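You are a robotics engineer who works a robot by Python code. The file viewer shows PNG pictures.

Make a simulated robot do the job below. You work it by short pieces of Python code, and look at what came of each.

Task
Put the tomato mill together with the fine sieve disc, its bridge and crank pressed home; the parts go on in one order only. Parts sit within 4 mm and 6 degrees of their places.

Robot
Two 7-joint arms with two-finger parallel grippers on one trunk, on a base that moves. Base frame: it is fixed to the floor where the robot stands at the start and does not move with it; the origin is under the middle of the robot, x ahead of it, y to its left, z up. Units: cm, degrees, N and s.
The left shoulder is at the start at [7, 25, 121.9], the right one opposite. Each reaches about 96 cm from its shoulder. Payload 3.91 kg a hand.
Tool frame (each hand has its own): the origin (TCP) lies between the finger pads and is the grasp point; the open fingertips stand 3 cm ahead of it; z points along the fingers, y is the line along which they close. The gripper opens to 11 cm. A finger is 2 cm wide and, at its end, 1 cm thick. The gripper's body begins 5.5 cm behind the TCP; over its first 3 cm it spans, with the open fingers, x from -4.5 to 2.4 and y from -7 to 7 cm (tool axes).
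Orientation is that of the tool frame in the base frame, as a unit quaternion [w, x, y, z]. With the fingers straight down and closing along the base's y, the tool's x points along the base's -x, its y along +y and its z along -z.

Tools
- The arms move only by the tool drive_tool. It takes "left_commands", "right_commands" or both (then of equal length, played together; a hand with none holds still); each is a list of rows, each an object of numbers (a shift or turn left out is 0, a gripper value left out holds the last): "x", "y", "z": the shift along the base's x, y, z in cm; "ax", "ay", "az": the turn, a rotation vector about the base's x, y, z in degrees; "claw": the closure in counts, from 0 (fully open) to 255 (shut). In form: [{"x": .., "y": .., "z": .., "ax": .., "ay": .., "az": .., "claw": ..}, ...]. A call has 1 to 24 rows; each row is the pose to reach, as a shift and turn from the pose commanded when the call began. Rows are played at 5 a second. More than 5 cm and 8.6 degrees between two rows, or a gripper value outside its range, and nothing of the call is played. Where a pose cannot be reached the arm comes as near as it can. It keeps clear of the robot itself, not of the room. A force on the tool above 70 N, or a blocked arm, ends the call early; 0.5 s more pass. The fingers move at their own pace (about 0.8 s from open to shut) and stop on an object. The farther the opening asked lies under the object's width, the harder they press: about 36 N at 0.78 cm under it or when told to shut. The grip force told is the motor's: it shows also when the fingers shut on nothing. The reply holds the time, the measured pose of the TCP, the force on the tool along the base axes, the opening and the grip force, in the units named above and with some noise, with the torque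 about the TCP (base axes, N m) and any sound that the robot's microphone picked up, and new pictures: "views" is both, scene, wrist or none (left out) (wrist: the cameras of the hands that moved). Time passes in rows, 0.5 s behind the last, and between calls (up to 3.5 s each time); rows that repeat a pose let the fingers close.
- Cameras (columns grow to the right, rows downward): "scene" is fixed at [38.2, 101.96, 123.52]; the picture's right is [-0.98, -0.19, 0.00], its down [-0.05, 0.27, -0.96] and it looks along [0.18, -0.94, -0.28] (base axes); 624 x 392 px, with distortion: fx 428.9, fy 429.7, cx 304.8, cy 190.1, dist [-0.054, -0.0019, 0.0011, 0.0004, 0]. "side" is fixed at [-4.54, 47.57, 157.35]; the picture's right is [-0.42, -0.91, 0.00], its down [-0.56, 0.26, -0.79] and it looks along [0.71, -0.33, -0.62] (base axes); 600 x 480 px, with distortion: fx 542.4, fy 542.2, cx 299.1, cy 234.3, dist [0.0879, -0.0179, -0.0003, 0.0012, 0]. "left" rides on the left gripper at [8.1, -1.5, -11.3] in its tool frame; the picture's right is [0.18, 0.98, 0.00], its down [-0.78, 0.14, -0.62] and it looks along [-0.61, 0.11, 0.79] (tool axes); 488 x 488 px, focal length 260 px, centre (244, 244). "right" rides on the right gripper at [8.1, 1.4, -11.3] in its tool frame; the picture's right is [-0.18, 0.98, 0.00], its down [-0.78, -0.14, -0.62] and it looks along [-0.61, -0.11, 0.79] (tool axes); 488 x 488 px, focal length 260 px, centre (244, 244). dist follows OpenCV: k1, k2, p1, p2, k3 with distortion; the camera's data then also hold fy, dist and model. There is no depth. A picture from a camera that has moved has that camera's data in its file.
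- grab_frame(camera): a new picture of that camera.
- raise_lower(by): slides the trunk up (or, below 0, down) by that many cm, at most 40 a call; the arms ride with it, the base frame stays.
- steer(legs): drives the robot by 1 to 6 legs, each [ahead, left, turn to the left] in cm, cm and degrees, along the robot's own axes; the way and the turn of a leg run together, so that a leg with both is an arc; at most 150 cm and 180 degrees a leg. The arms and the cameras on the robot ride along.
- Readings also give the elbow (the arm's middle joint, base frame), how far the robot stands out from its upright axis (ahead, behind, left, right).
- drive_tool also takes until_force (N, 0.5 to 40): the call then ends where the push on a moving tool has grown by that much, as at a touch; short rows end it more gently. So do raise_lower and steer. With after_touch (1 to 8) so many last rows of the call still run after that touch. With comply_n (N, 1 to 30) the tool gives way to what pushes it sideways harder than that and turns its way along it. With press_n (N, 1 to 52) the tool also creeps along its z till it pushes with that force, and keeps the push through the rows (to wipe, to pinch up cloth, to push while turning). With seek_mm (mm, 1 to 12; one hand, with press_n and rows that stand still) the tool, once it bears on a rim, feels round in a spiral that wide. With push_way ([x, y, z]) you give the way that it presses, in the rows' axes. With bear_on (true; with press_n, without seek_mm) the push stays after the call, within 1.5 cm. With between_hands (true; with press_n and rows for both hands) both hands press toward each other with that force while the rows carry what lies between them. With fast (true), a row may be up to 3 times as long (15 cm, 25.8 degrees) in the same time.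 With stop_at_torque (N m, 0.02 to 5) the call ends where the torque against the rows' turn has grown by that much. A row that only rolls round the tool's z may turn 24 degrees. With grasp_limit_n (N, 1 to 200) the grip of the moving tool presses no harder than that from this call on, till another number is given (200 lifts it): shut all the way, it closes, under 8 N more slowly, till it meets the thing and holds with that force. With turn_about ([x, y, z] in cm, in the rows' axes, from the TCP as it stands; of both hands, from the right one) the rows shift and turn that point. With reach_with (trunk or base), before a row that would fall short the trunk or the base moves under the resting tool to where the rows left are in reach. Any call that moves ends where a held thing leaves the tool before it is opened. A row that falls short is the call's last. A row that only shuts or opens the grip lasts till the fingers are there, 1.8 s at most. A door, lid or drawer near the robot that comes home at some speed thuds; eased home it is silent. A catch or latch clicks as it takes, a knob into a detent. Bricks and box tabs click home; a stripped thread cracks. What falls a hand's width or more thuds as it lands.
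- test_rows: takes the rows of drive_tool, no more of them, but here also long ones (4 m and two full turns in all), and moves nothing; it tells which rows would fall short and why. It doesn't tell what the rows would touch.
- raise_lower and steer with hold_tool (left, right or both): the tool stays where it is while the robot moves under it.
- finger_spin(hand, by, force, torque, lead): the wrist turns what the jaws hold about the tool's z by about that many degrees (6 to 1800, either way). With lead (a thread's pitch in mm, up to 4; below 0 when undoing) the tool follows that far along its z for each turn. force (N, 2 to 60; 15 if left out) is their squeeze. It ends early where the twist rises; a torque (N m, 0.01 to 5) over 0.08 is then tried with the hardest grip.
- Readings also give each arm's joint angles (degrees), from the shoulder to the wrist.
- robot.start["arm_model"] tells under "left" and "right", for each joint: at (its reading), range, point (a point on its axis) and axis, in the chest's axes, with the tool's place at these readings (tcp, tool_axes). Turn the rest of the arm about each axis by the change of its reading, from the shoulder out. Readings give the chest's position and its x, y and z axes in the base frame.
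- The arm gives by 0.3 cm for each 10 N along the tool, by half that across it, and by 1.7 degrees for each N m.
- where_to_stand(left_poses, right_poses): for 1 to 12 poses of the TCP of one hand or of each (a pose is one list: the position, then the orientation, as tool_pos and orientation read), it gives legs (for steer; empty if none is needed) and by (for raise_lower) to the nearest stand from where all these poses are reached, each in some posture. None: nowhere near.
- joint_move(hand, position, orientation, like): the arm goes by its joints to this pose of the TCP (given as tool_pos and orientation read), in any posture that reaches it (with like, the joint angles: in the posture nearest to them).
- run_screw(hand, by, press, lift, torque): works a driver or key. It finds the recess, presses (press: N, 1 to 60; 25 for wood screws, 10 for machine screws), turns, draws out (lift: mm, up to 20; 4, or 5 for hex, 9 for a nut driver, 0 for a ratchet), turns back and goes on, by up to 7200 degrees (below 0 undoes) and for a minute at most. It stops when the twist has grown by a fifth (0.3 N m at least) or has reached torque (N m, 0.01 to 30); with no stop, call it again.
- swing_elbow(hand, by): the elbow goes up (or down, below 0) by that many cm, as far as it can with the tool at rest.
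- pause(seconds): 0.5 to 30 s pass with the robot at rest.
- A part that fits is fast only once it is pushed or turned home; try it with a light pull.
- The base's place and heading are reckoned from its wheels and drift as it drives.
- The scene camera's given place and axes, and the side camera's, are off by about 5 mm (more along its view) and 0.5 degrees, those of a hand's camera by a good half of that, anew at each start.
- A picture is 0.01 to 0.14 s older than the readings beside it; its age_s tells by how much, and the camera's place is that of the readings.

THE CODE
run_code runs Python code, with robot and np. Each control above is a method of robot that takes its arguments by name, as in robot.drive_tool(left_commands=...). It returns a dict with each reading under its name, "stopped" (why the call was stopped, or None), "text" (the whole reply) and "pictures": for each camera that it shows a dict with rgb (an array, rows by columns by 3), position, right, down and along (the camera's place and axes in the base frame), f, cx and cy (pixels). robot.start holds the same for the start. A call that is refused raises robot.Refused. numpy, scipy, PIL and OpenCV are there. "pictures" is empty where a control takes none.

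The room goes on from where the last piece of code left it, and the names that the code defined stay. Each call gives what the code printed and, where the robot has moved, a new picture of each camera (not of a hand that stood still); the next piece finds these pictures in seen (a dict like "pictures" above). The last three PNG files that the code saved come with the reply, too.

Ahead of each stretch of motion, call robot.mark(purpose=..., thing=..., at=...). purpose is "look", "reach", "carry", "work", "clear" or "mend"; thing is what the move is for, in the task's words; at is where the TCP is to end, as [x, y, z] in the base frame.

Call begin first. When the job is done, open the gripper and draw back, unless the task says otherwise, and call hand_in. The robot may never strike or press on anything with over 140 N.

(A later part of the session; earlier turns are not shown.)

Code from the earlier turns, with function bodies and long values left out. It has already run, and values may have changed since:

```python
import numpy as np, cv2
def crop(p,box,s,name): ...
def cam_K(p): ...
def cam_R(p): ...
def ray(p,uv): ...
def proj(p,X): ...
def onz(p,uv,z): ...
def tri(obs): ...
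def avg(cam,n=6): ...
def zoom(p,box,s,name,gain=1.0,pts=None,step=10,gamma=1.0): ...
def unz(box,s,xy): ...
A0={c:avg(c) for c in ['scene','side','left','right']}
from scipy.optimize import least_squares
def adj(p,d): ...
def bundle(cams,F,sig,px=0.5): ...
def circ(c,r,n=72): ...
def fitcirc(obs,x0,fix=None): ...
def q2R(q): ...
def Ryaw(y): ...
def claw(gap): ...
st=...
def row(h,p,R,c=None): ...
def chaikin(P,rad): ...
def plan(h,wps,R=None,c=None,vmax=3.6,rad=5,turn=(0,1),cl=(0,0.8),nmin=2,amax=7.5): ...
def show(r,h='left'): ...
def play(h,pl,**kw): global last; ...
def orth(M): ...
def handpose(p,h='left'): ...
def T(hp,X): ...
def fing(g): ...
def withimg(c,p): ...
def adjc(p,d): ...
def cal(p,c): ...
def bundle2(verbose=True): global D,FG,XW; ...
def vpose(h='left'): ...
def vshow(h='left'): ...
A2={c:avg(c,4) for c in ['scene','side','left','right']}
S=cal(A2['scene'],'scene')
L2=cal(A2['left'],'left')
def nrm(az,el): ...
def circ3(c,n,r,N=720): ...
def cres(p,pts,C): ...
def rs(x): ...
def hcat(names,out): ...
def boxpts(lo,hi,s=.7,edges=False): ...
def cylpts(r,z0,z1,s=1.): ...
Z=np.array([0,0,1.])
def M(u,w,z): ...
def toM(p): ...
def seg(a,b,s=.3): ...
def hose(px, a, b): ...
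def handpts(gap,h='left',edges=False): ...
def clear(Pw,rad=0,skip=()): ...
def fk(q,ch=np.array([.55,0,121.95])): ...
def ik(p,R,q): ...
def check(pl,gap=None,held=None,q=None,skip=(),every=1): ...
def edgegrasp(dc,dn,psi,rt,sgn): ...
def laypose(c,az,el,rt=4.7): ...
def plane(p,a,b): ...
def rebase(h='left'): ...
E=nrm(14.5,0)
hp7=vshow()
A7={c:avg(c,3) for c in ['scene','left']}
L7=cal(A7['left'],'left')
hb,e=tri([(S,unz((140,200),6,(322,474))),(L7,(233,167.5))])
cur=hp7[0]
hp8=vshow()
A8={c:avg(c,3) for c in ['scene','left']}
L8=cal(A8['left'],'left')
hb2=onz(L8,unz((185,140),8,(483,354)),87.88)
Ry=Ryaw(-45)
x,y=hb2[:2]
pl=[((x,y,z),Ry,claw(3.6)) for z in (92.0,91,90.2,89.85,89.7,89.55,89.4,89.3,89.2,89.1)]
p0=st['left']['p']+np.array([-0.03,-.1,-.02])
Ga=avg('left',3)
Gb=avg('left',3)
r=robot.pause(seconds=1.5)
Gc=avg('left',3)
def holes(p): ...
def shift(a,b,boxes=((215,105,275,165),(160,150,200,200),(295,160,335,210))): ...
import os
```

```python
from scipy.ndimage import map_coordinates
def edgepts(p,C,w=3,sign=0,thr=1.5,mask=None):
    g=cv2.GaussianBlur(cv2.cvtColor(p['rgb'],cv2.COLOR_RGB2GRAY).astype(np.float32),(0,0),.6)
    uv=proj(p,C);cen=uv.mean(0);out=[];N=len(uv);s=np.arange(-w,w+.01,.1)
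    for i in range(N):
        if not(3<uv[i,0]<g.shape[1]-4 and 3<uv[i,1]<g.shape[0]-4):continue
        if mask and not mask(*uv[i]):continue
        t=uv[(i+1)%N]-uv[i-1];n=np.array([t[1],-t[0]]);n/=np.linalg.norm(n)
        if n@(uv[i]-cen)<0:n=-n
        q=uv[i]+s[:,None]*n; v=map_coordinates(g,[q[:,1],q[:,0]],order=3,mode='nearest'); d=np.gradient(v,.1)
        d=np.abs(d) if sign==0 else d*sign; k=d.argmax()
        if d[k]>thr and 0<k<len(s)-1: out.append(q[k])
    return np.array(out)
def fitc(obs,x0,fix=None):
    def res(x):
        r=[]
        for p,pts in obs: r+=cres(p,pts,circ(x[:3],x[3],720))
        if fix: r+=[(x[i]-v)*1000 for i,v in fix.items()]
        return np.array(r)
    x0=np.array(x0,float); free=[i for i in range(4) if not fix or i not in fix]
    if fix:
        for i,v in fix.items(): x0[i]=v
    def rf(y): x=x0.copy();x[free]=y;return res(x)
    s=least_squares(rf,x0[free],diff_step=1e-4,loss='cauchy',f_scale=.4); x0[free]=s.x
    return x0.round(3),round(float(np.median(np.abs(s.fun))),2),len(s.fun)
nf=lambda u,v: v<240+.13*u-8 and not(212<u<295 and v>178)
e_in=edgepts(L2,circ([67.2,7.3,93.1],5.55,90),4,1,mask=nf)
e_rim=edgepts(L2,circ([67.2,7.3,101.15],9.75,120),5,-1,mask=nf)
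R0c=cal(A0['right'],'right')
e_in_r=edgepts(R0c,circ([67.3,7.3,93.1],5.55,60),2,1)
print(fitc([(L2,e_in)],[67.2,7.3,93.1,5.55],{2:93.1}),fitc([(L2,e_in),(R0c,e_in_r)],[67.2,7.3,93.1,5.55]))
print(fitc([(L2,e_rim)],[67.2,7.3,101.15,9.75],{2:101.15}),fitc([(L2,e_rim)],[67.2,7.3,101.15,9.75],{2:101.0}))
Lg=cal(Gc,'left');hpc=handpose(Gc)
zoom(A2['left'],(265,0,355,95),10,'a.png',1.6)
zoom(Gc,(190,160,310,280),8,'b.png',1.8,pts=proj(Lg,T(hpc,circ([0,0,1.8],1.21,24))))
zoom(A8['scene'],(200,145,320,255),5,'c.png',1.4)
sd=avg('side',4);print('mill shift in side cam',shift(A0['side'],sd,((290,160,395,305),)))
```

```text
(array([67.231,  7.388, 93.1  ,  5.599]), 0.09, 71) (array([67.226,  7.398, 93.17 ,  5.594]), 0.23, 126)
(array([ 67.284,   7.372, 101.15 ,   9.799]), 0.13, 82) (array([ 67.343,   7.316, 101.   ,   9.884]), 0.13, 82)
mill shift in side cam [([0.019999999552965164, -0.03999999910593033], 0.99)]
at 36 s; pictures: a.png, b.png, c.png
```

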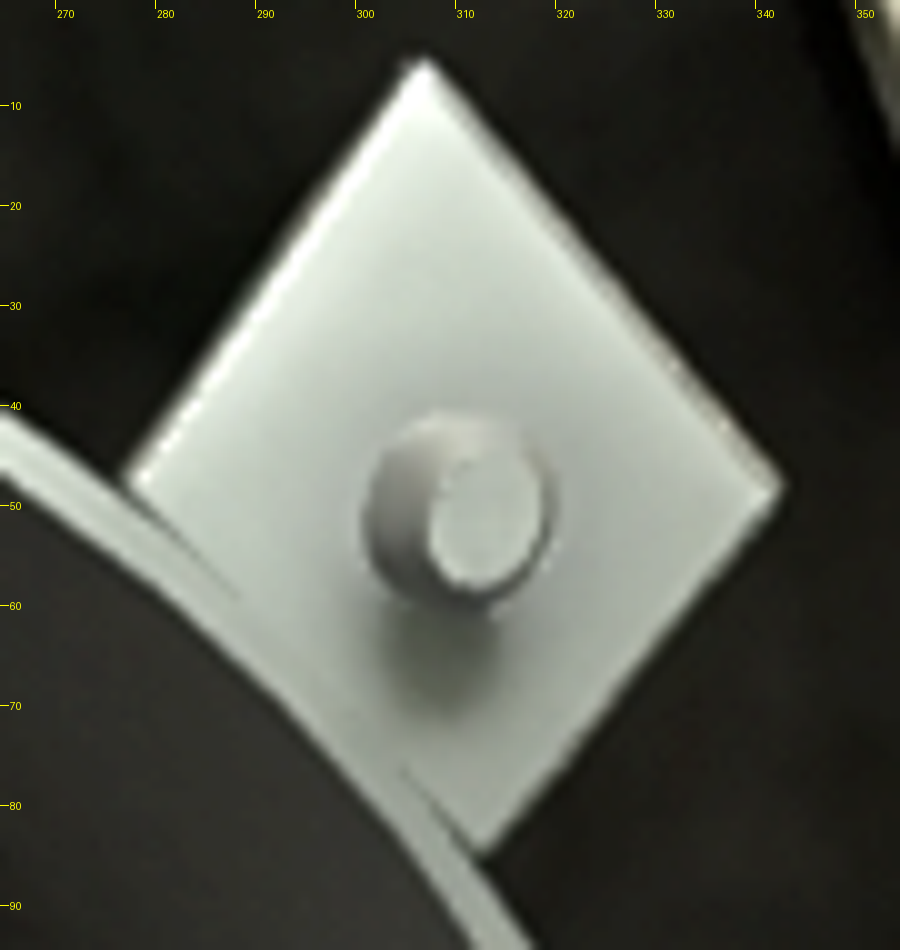

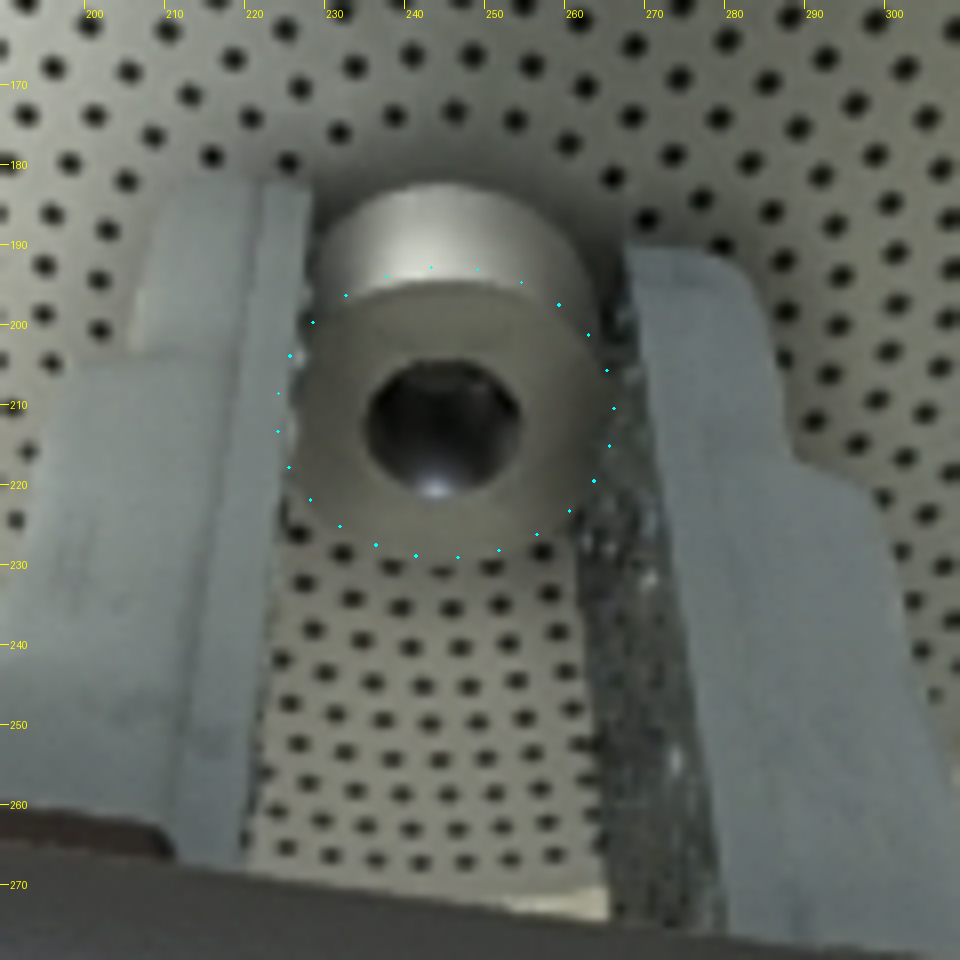

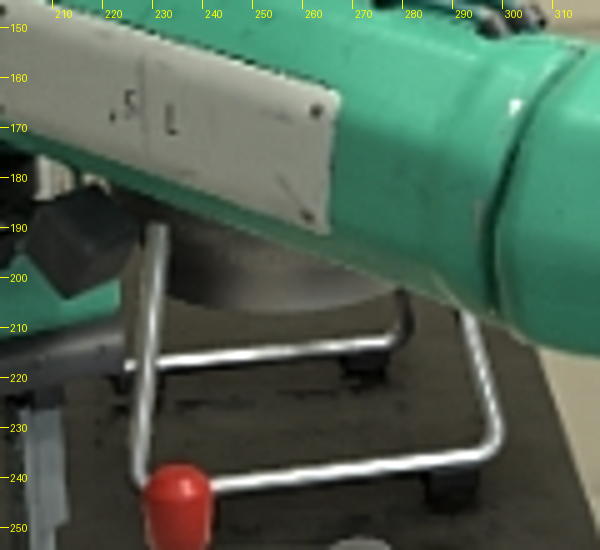

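```python
BC=np.array([67.25,7.38])
rebase(); cur=st['left']['p']
hd=np.vstack([circ([0,0,3.35],r_,80) for r_ in (6.15,5,3.5)])
pl=plan('left',[(68.3,36.5,108.6),(67.25,7.38,108.6),(67.25,7.38,101.0)],Ry,vmax=2.6,rad=8)
check(pl,gap=2.2,held=hd,every=2)
r=play('left',pl); hp10=vshow()
Gd=avg('left',3); print(shift(Gc,Gd))
```

```text
0 [69.  38.8 92.1] [ 60.  43. -55.  73.  65. -96. -23.] fing:table 4.22 body:hoses 3.62 cam:paddle 6.89 arm:hoses 6.81 held:coarse 2.82
2 [68.9 38.3 95.4] [  62.   43.  -54.   75.   66. -100.  -22.] fing:knob 7.13 body:hoses 3.97 cam:paddle 9.84 arm:hoses 8.59 held:knob 3.42
4 [ 68.6  37.6 100.5] [  66.   43.  -53.   77.   68. -105.  -20.] fing:hoses 8.39 body:hoses 5.07 cam:paddle 14.58 arm:hoses 12.07 held:knob 6.31
6 [ 68.4  36.  105.2] [  70.   42.  -52.   78.   70. -109.  -18.] fing:hoses 9.66 body:hoses 7.91 cam:hoses 19.34 arm:paddle 16.21 held:hoses 6.21
8 [ 68.2  31.9 108.1] [  72.   39.  -52.   80.   70. -113.  -13.] fing:hoses 11.3 body:hoses 11.57 cam:hoses 22.05 arm:paddle 17.37 held:hoses 7.38
10 [ 68.   26.9 108.6] [  73.   35.  -53.   81.   70. -114.   -7.] fing:lug 8.52 body:hoses 11.93 cam:lug 21.81 arm:paddle 17.09 held:lug 5.29
12 [ 67.8  21.8 108.6] [  73.   30.  -53.   82.   70. -114.   -2.] fing:bowl 5.14 body:lug 11.57 cam:lug 19.04 arm:paddle 16.67 held:lug 3.01
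14 [ 67.6  16.7 108.6] [  74.   25.  -55.   81.   69. -115.    2.] fing:lug 4.35 body:lug 11.59 cam:lug 17.19 arm:lug 16.22 held:lug 2.68
16 [ 67.4  11.7 108.1] [  74.   20.  -56.   79.   68. -114.    5.] fing:bowl 4.98 body:lug 11.95 cam:lug 15.99 arm:lug 14.25 held:lug 2.34
18 [ 67.3   8.  104.7] [  72.   16.  -58.   78.   66. -111.    7.] fing:bowl 6.23 body:bowl 9.43 cam:lug 12.8 arm:lug 11.12 held:lug 2.63
20 [ 67.3   7.4 101.4] [  70.   16.  -59.   77.   64. -108.    7.] fing:bowl 5.27 body:bowl 6.52 cam:lug 9.74 arm:lug 8.69 held:bowl 1.76
21 [ 67.2   7.4 101. ] [  69.   16.  -59.   77.   64. -108.    7.] fing:bowl 5.09 body:bowl 6.15 cam:lug 9.34 arm:lug 8.38 held:bowl 1.59
t 41.9 stop None pos [67.47, 7.36, 101.15] ypr [-44.67  -0.15   0.06] F [0.0, 0.4, -1.3] M [0.0, 0.01, 0.03] gap 2.16 36.0
V [ 67.46   7.33 100.85] [-4.478e+01 -1.600e-01  2.000e-02] cmd [ 67.25   7.38 101.  ]
[([-0.029999999329447746, 0.07999999821186066], 0.99), ([-0.009999999776482582, 0.07000000029802322], 1.0), ([-0.0, 0.05000000074505806], 0.99)]
at 42 s; pictures: scene, left, side
```

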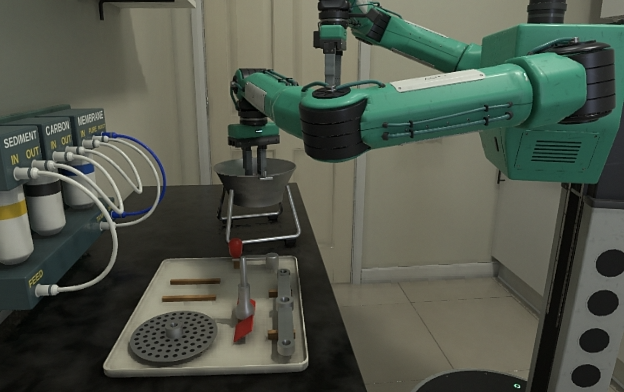

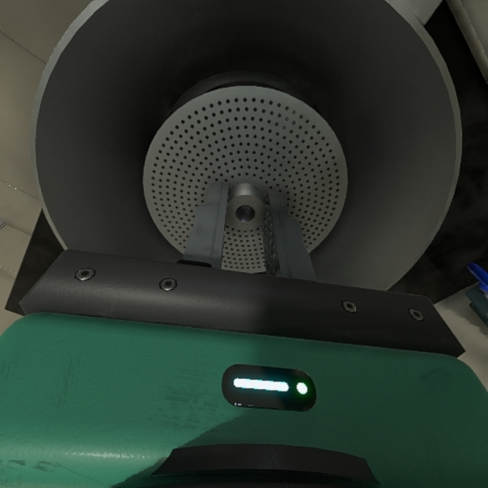

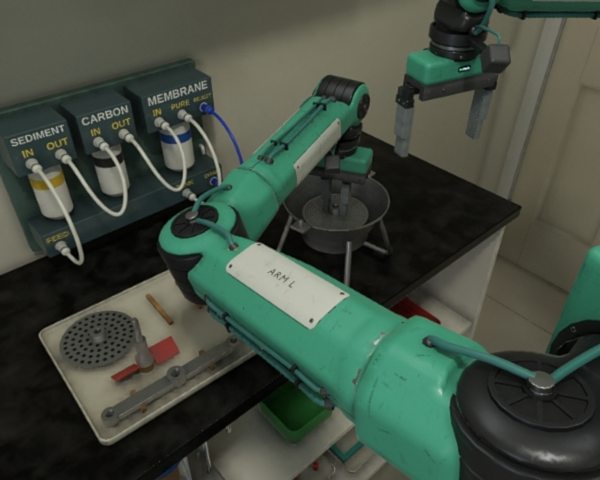

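```python
Ld=cal(Gd,'left'); hpd=handpose(Gd); print(hpd[0])
e_rim2=edgepts(Ld,circ([67.28,7.37,101.15],9.8,160),8,0,mask=nf)
f1=fitc([(Ld,e_rim2)],[67.28,7.37,101.15,9.8],{3:9.8}); print(f1, fitc([(Ld,e_rim2)],[67.28,7.37,101.15,9.8],{2:101.15}))
zoom(Gd,(0,0,488,320),3,'a.png',1.8,gamma=.8,step=50,pts=np.r_[proj(Ld,circ([67.28,7.37,101.15],9.8,120)),proj(Ld,circ([67.25,7.38,93.1],5.6,60))])
```

```text
[ 67.46320857   7.3274854  100.84786986]
(array([ 67.358,   7.393, 101.109,   9.8  ]), 0.13, 62) (array([ 67.333,   7.409, 101.15 ,   9.763]), 0.13, 62)
at 42 s; pictures: a.png
```

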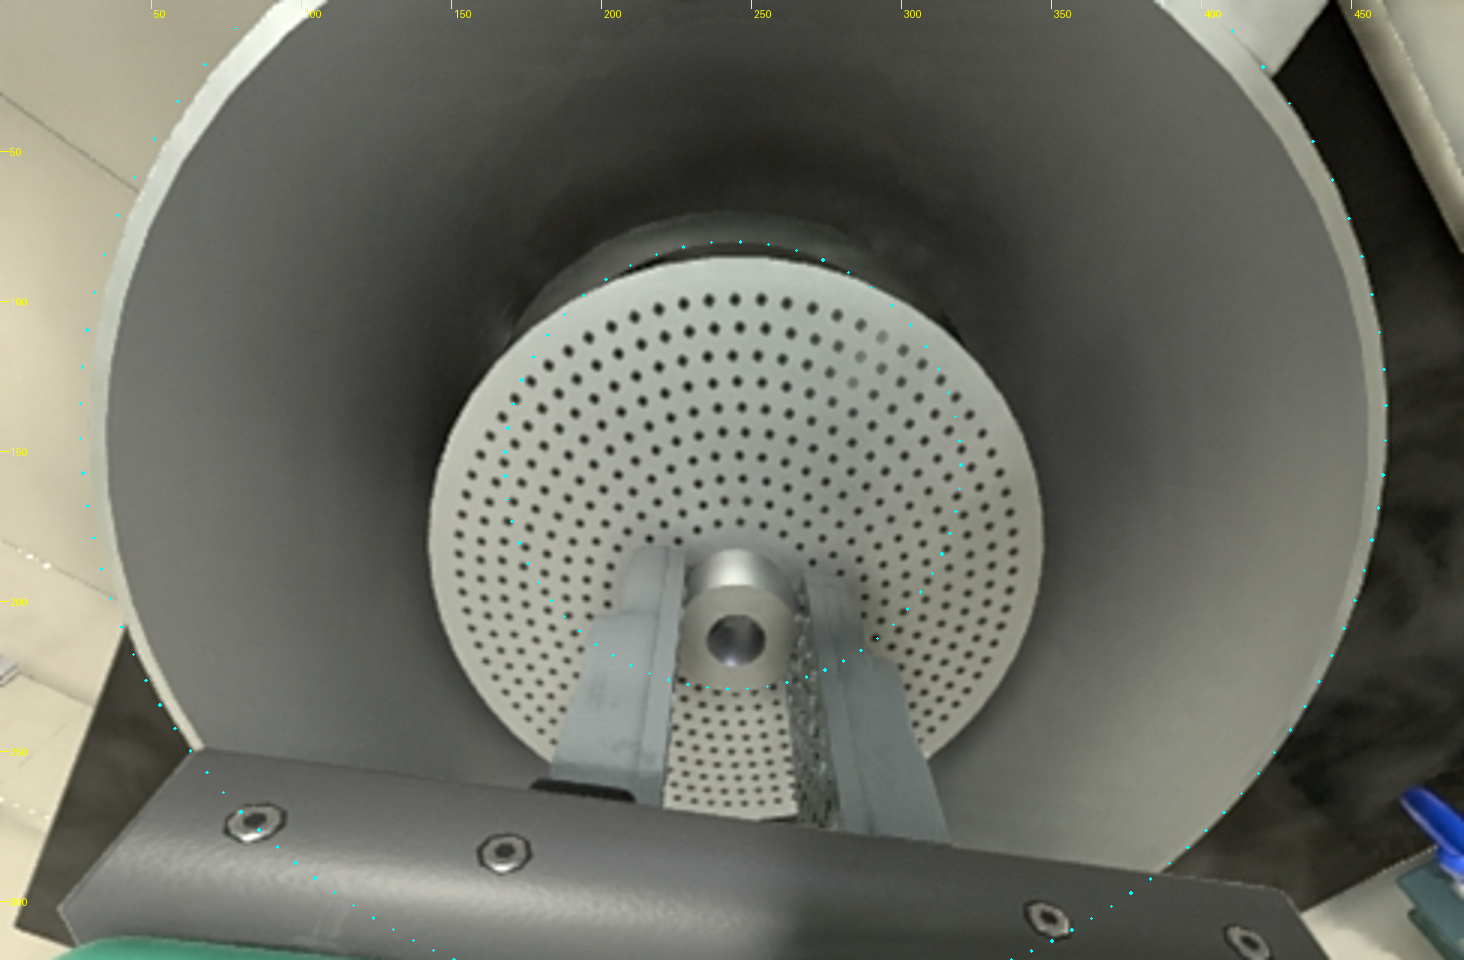

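```python
st['left']['p']=hpd[0].copy()
x,y=67.29,7.43
pl=[((x,y,z),Ry,None) for z in (100.2,99.2,98.2,97.5,97.1,96.9,96.7,96.55,96.4,96.25,96.1,95.95)]
r=play('left',pl,until_force=4); hp11=vshow()
Ge=avg('left',3); print(shift(Gc,Ge))
Le=cal(Ge,'left')
zoom(Ge,(100,40,400,290),4,'a.png',1.8,gamma=.8,step=50)
```

```text
t 44.1 stop stopped in row 6 (left hand): the force on the tool changed by as much as was asked; the commanded pose now lies on the row's line, as far along as the tool got pos [67.35, 7.34, 97.95] ypr [-44.77  -0.15   0.06] F [0.5, 0.1, -0.7] M [-0.01, -0.01, 0.03] gap 2.16 36.3
V [67.3   7.44 97.91] [-4.479e+01 -8.000e-02  3.000e-02] cmd [67.35  7.34 97.95]
[([-0.10999999940395355, 0.03999999910593033], 0.99), ([-0.009999999776482582, 0.14000000059604645], 0.99), ([-0.029999999329447746, -0.019999999552965164], 0.99)]
at 44 s; pictures: scene, left, side, a.png
```

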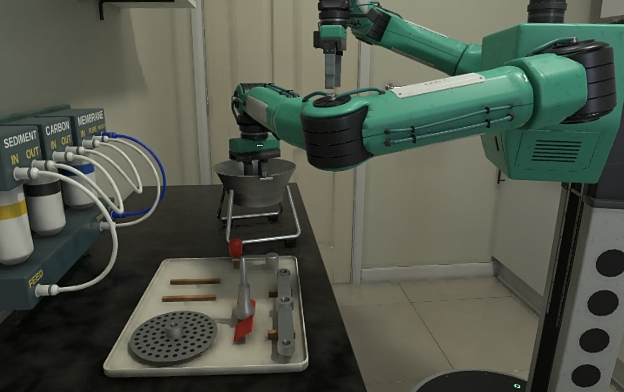

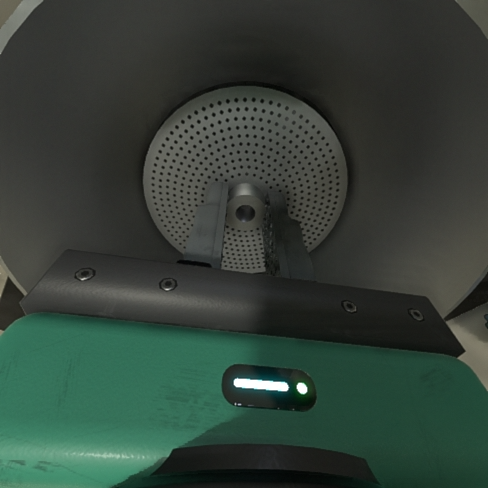

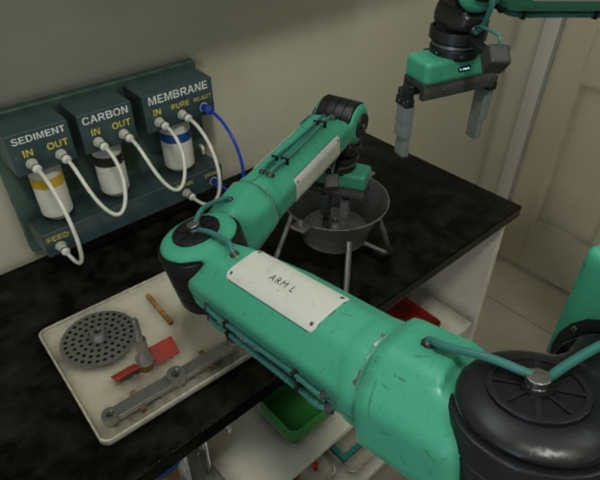

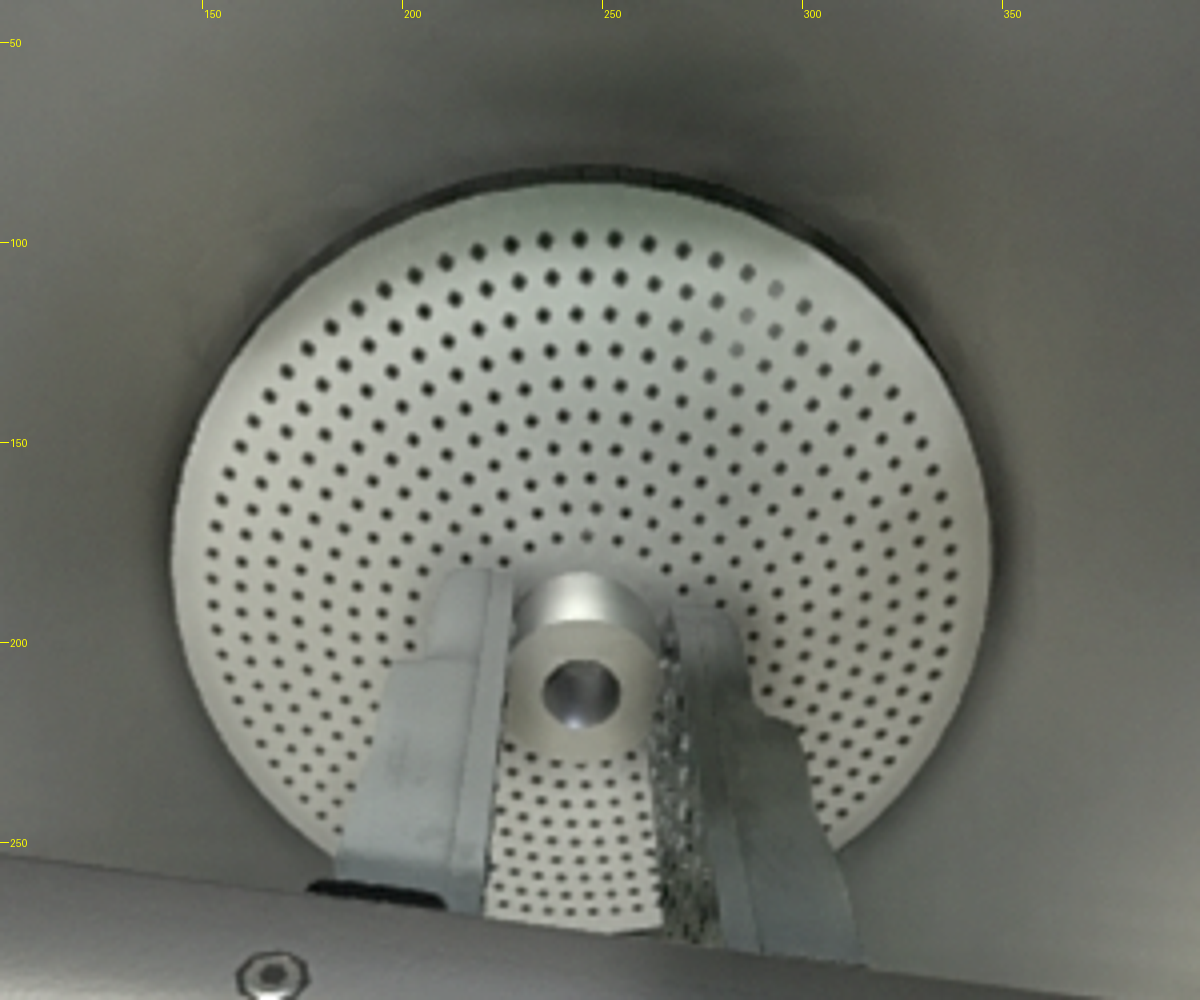

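```python
print(r['text'])
hpe=handpose(Ge)
nf2=lambda u,v: v<240+.13*u-8 and not(180<u<320 and v>178)
e_d=edgepts(Le,T(hpe,circ([0,0,3.2],6.15,120)),5,-1,mask=nf2)
print('disc',fitc([(Le,e_d)],[67.3,7.4,94.7,6.15],{3:6.15}),fitc([(Le,e_d)],[67.3,7.4,94.7,6.15],{2:hpe[0][2]-3.2}))
e_r=edgepts(Le,circ([67.3,7.4,101.15],9.8,240),10,0,mask=nf2)
print('rim',fitc([(Le,e_r)],[67.3,7.4,101.15,9.8],{2:101.13,3:9.8}))
zoom(A2['left'],(120,50,310,240),6,'a.png',2.5,gamma=.8,pts=np.r_[proj(L2,circ([67.23,7.39,93.1],6.15,40))])
Re=avg('right',4);Se=avg('side',4)
zoom(Re,(220,150,400,300),6,'b.png',1.4)
zoom(Se,(265,135,405,280),7,'c.png',1.8)
```

```text
clock: 44.1
left_tool_pos: [67.35, 7.34, 97.95]
left_orientation: [0.001, 0.381, 0.925, 0.001]
left_force: [0.5, 0.1, -0.7]
left_moment: [-0.01, -0.01, 0.03]
left_finger_gap: 2.16
left_finger_force: 36.3
left_joint angles: [77.6, 20.0, -77.7, 77.9, 76.6, -95.1, 11.2]
left_elbow: [44.4, 37.24, 114.18]
right_tool_pos: [50.06, 1.07, 122.28]
right_orientation: [0.0, 0.001, 1.0, -0.001]
right_force: [0.4, -0.2, 0.0]
right_moment: [-0.02, 0.02, -0.02]
right_finger_gap: 10.99
right_finger_force: 0.0
right_joint angles: [112.0, 17.4, -86.9, 98.2, -67.9, 96.4, -97.5]
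right_elbow: [42.93, -35.17, 136.37]
left joints allow a turn about the tool's z of: [180.0, -170.0]
trunk travel left (down, up): [-65.6, 28.4]
robot x, y, heading: [0.11, 0.09, 0.0]
stands out: [72.9, 29.0, 44.9, 41.3]
chest position: [0.68, 0.02, 122.02]
chest axes: [[1.0, -0.0001, -0.0045], [0.0001, 1.0, -0.0002], [0.0045, 0.0002, 1.0]]
stopped in row 6 (left hand): the force on the tool changed by as much as was asked; the commanded pose now lies on the row's line, as far along as the tool got
disc (array([67.341,  7.393, 94.71 ,  6.15 ]), 0.13, 86) (array([67.343,  7.392, 94.707,  6.151]), 0.13, 86)
rim (array([ 67.245,   7.277, 101.13 ,   9.8  ]), 9.09, 13)
at 44 s; pictures: a.png, b.png, c.png
```

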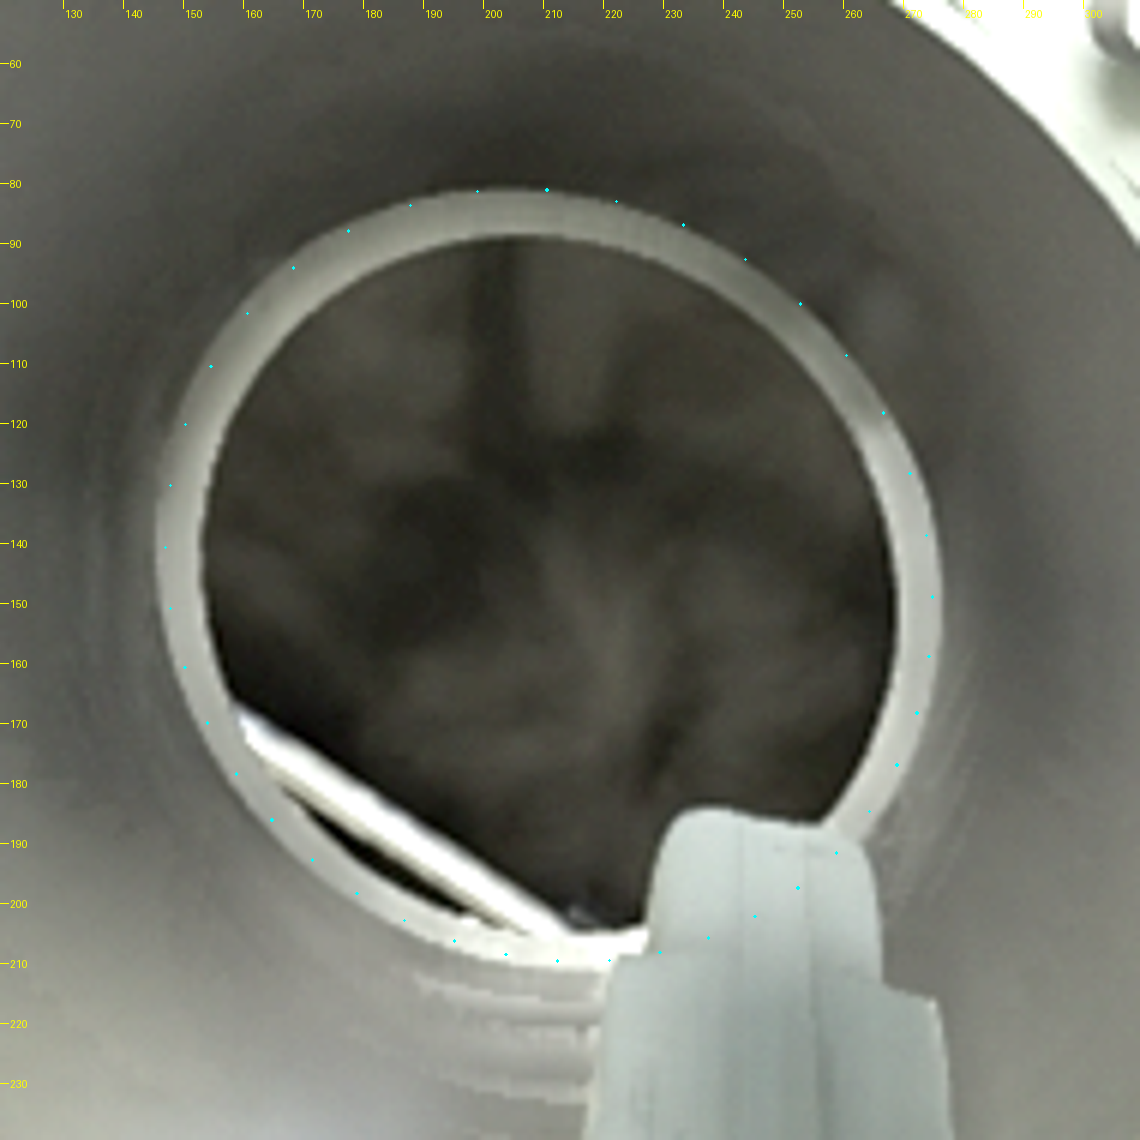

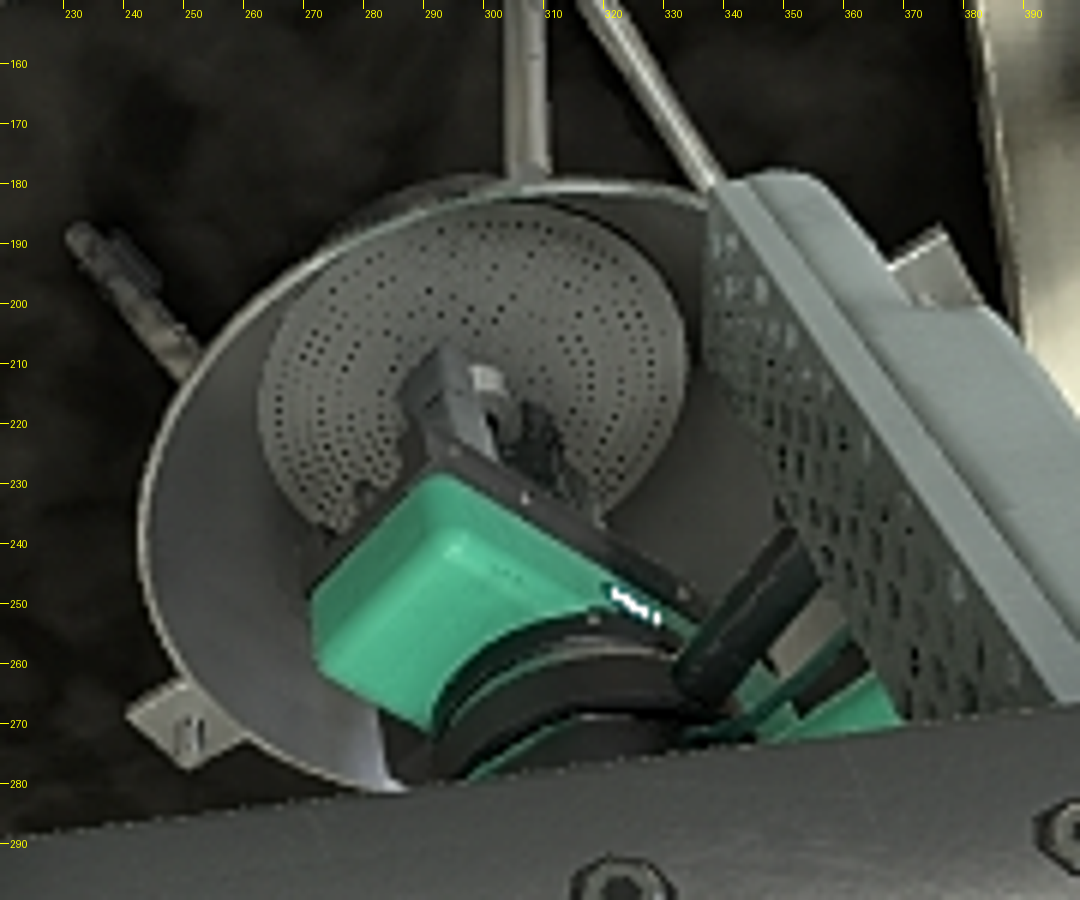

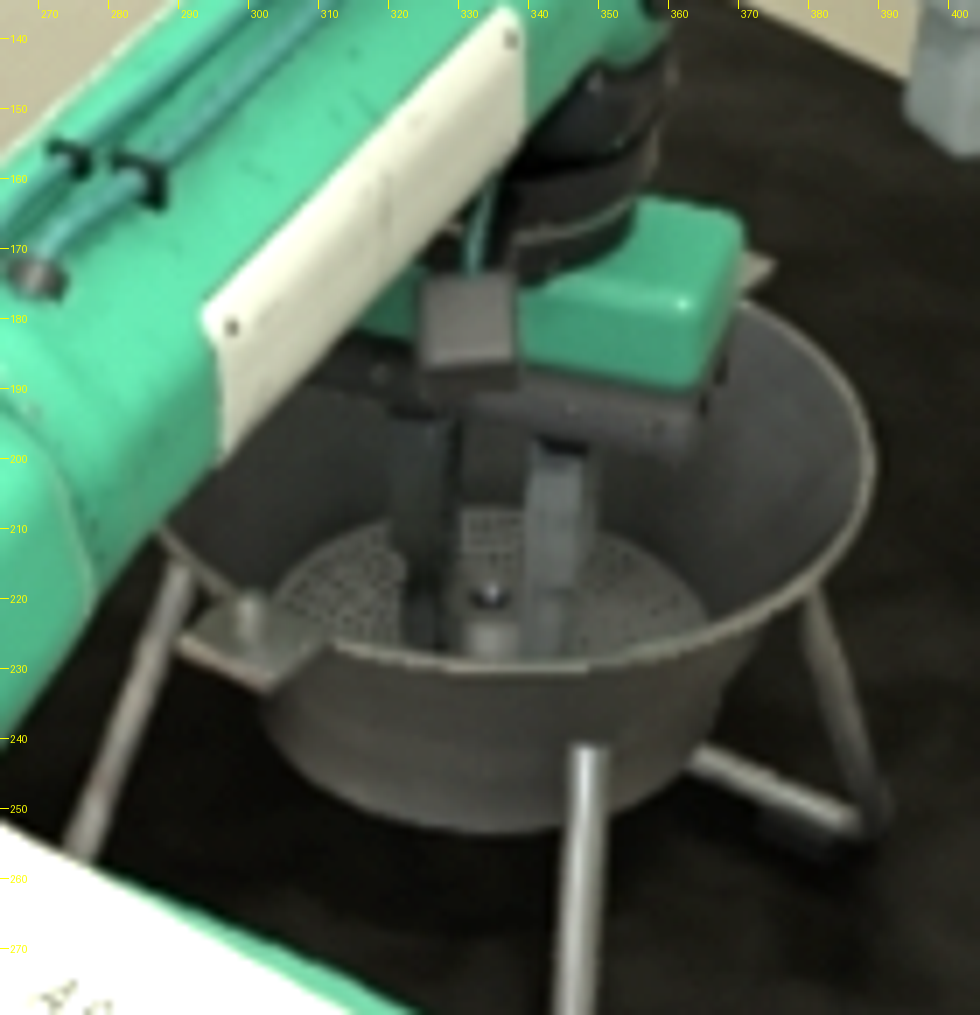

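```python
st['left']['p']=hpe[0].copy(); st['left']['R']=Ry
x,y=67.27,7.46
pl=[((x,y,z),Ry,None) for z in np.arange(97.75,96.1,-.13)]
r=play('left',pl,until_force=9); hp12=vshow()
Gf=avg('left',3); print(shift(Gc,Gf))
zoom(Gf,(100,40,400,290),4,'a.png',1.8,gamma=.8,step=50)
```

```text
t 47.1 stop stopped in row 12 (left hand): the force on the tool changed by as much as was asked; the commanded pose now lies on the row's line, as far along as the tool got pos [67.27, 7.49, 96.74] ypr [-4.477e+01 -4.000e-02  1.100e-01] F [0.3, 0.4, 0.0] M [-0.02, 0.06, 0.01] gap 2.16 35.8
V [67.13  7.5  96.65] [-4.473e+01 -4.000e-02  8.000e-02] cmd [67.27  7.49 96.74]
[([-0.3400000035762787, 0.07999999821186066], 0.96), ([-0.15000000596046448, 0.3400000035762787], 0.96), ([-0.0, -0.27000001072883606], 0.96)]
at 47 s; pictures: scene, left, side, a.png
```

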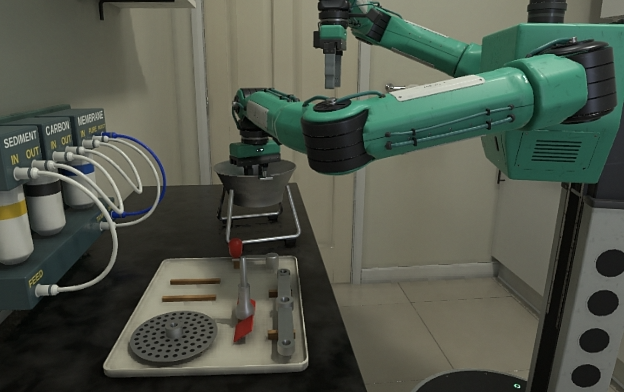

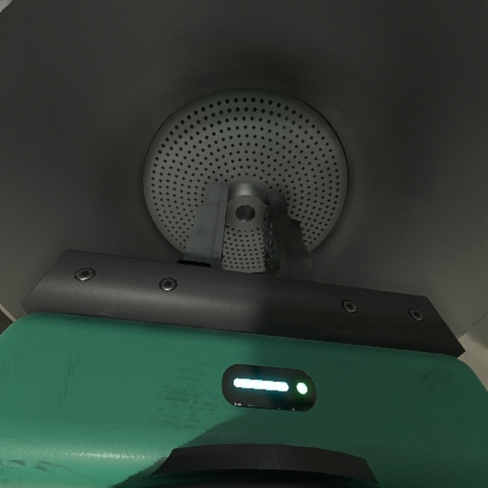

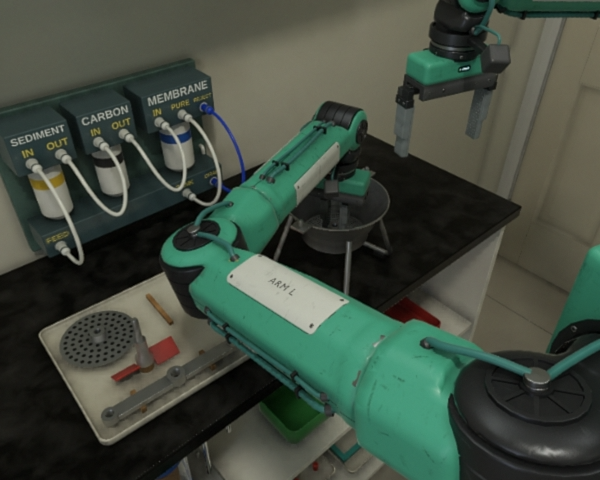

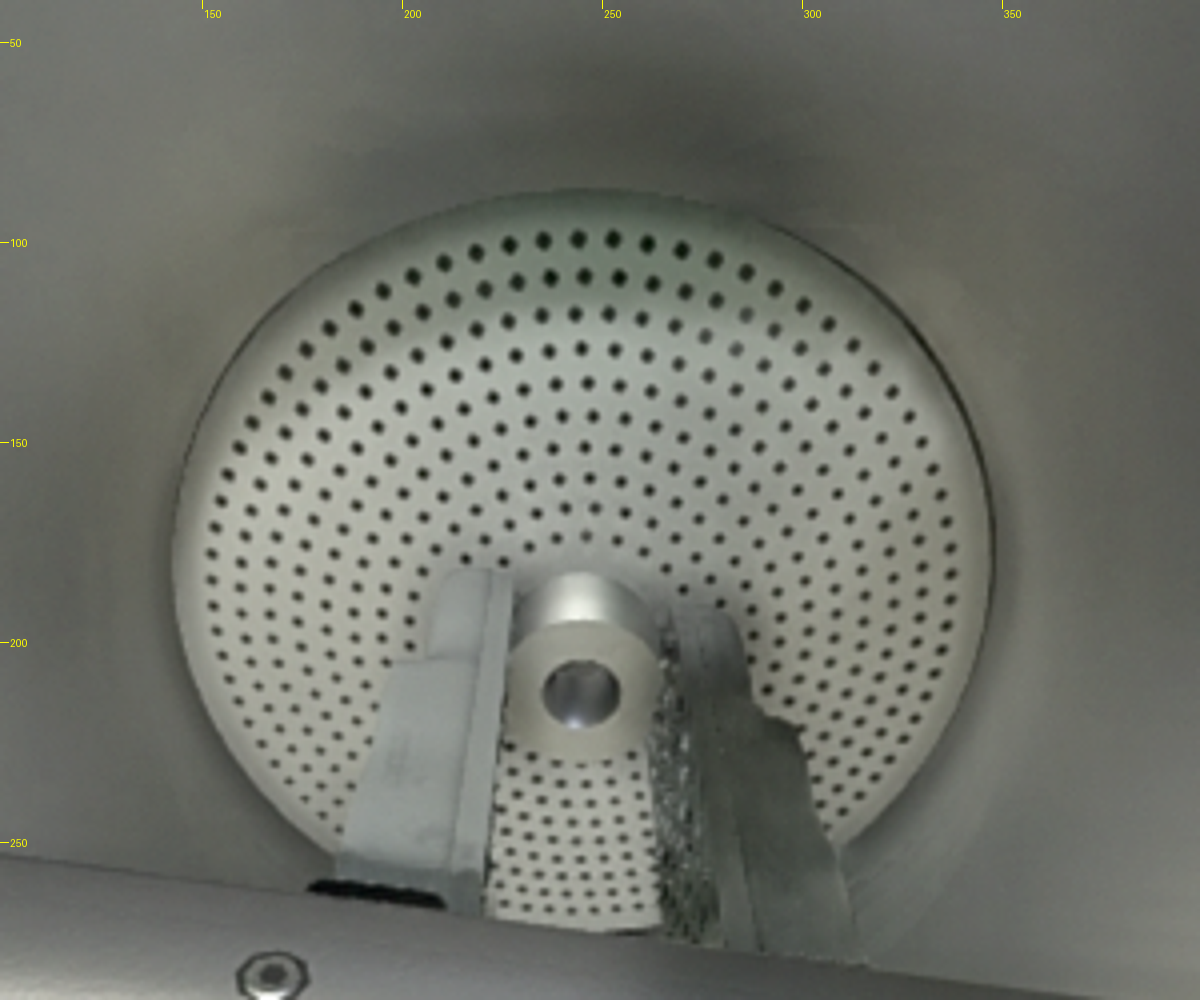

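```python
robot.mark(purpose='clear',thing='fine sieve disc',at=[67.2,7.45,104.0])
st['left']['p']=hp12[0].copy(); st['left']['R']=Ry; p0=hp12[0].copy()
st['left']['c']=claw(4.2)
pl=[(p0,Ry,claw(2.8)),(p0,Ry,claw(4.2))]+plan('left',[(67.2,7.45,104)],Ry,claw(4.2),vmax=2.5)
r=play('left',pl); hp13=vshow()
B1={c:avg(c,4) for c in ['scene','side','left','right']}
Lb=cal(B1['left'],'left');Rb=cal(B1['right'],'right')
zoom(B1['left'],(150,60,340,250),6,'a.png',1.8,pts=proj(Lb,circ([67.25,7.4,94.85],1.21,24)))
zoom(B1['right'],(250,170,350,260),9,'b.png',1.5,pts=proj(Rb,circ([67.25,7.4,94.85],1.21,12)))
zs=np.arange(85,97.1,1.)
zoom(B1['scene'],(220,245,270,350),11,'c.png',1.6,pts=proj(S,[[57.16,46.47,z] for z in zs]))
```

```text
t 49.4 stop None pos [67.26, 7.38, 104.0] ypr [-4.477e+01 -4.000e-02  1.100e-01] F [-1.1, -0.1, -0.7] M [0.0, 0.01, 0.01] gap 4.18 0.0
V [ 67.39   7.32 104.18] [-4.491e+01 -4.000e-02  3.000e-02] cmd [ 67.2    7.45 104.  ]
at 49 s; pictures: scene, left, side, a.png, b.png, c.png
```

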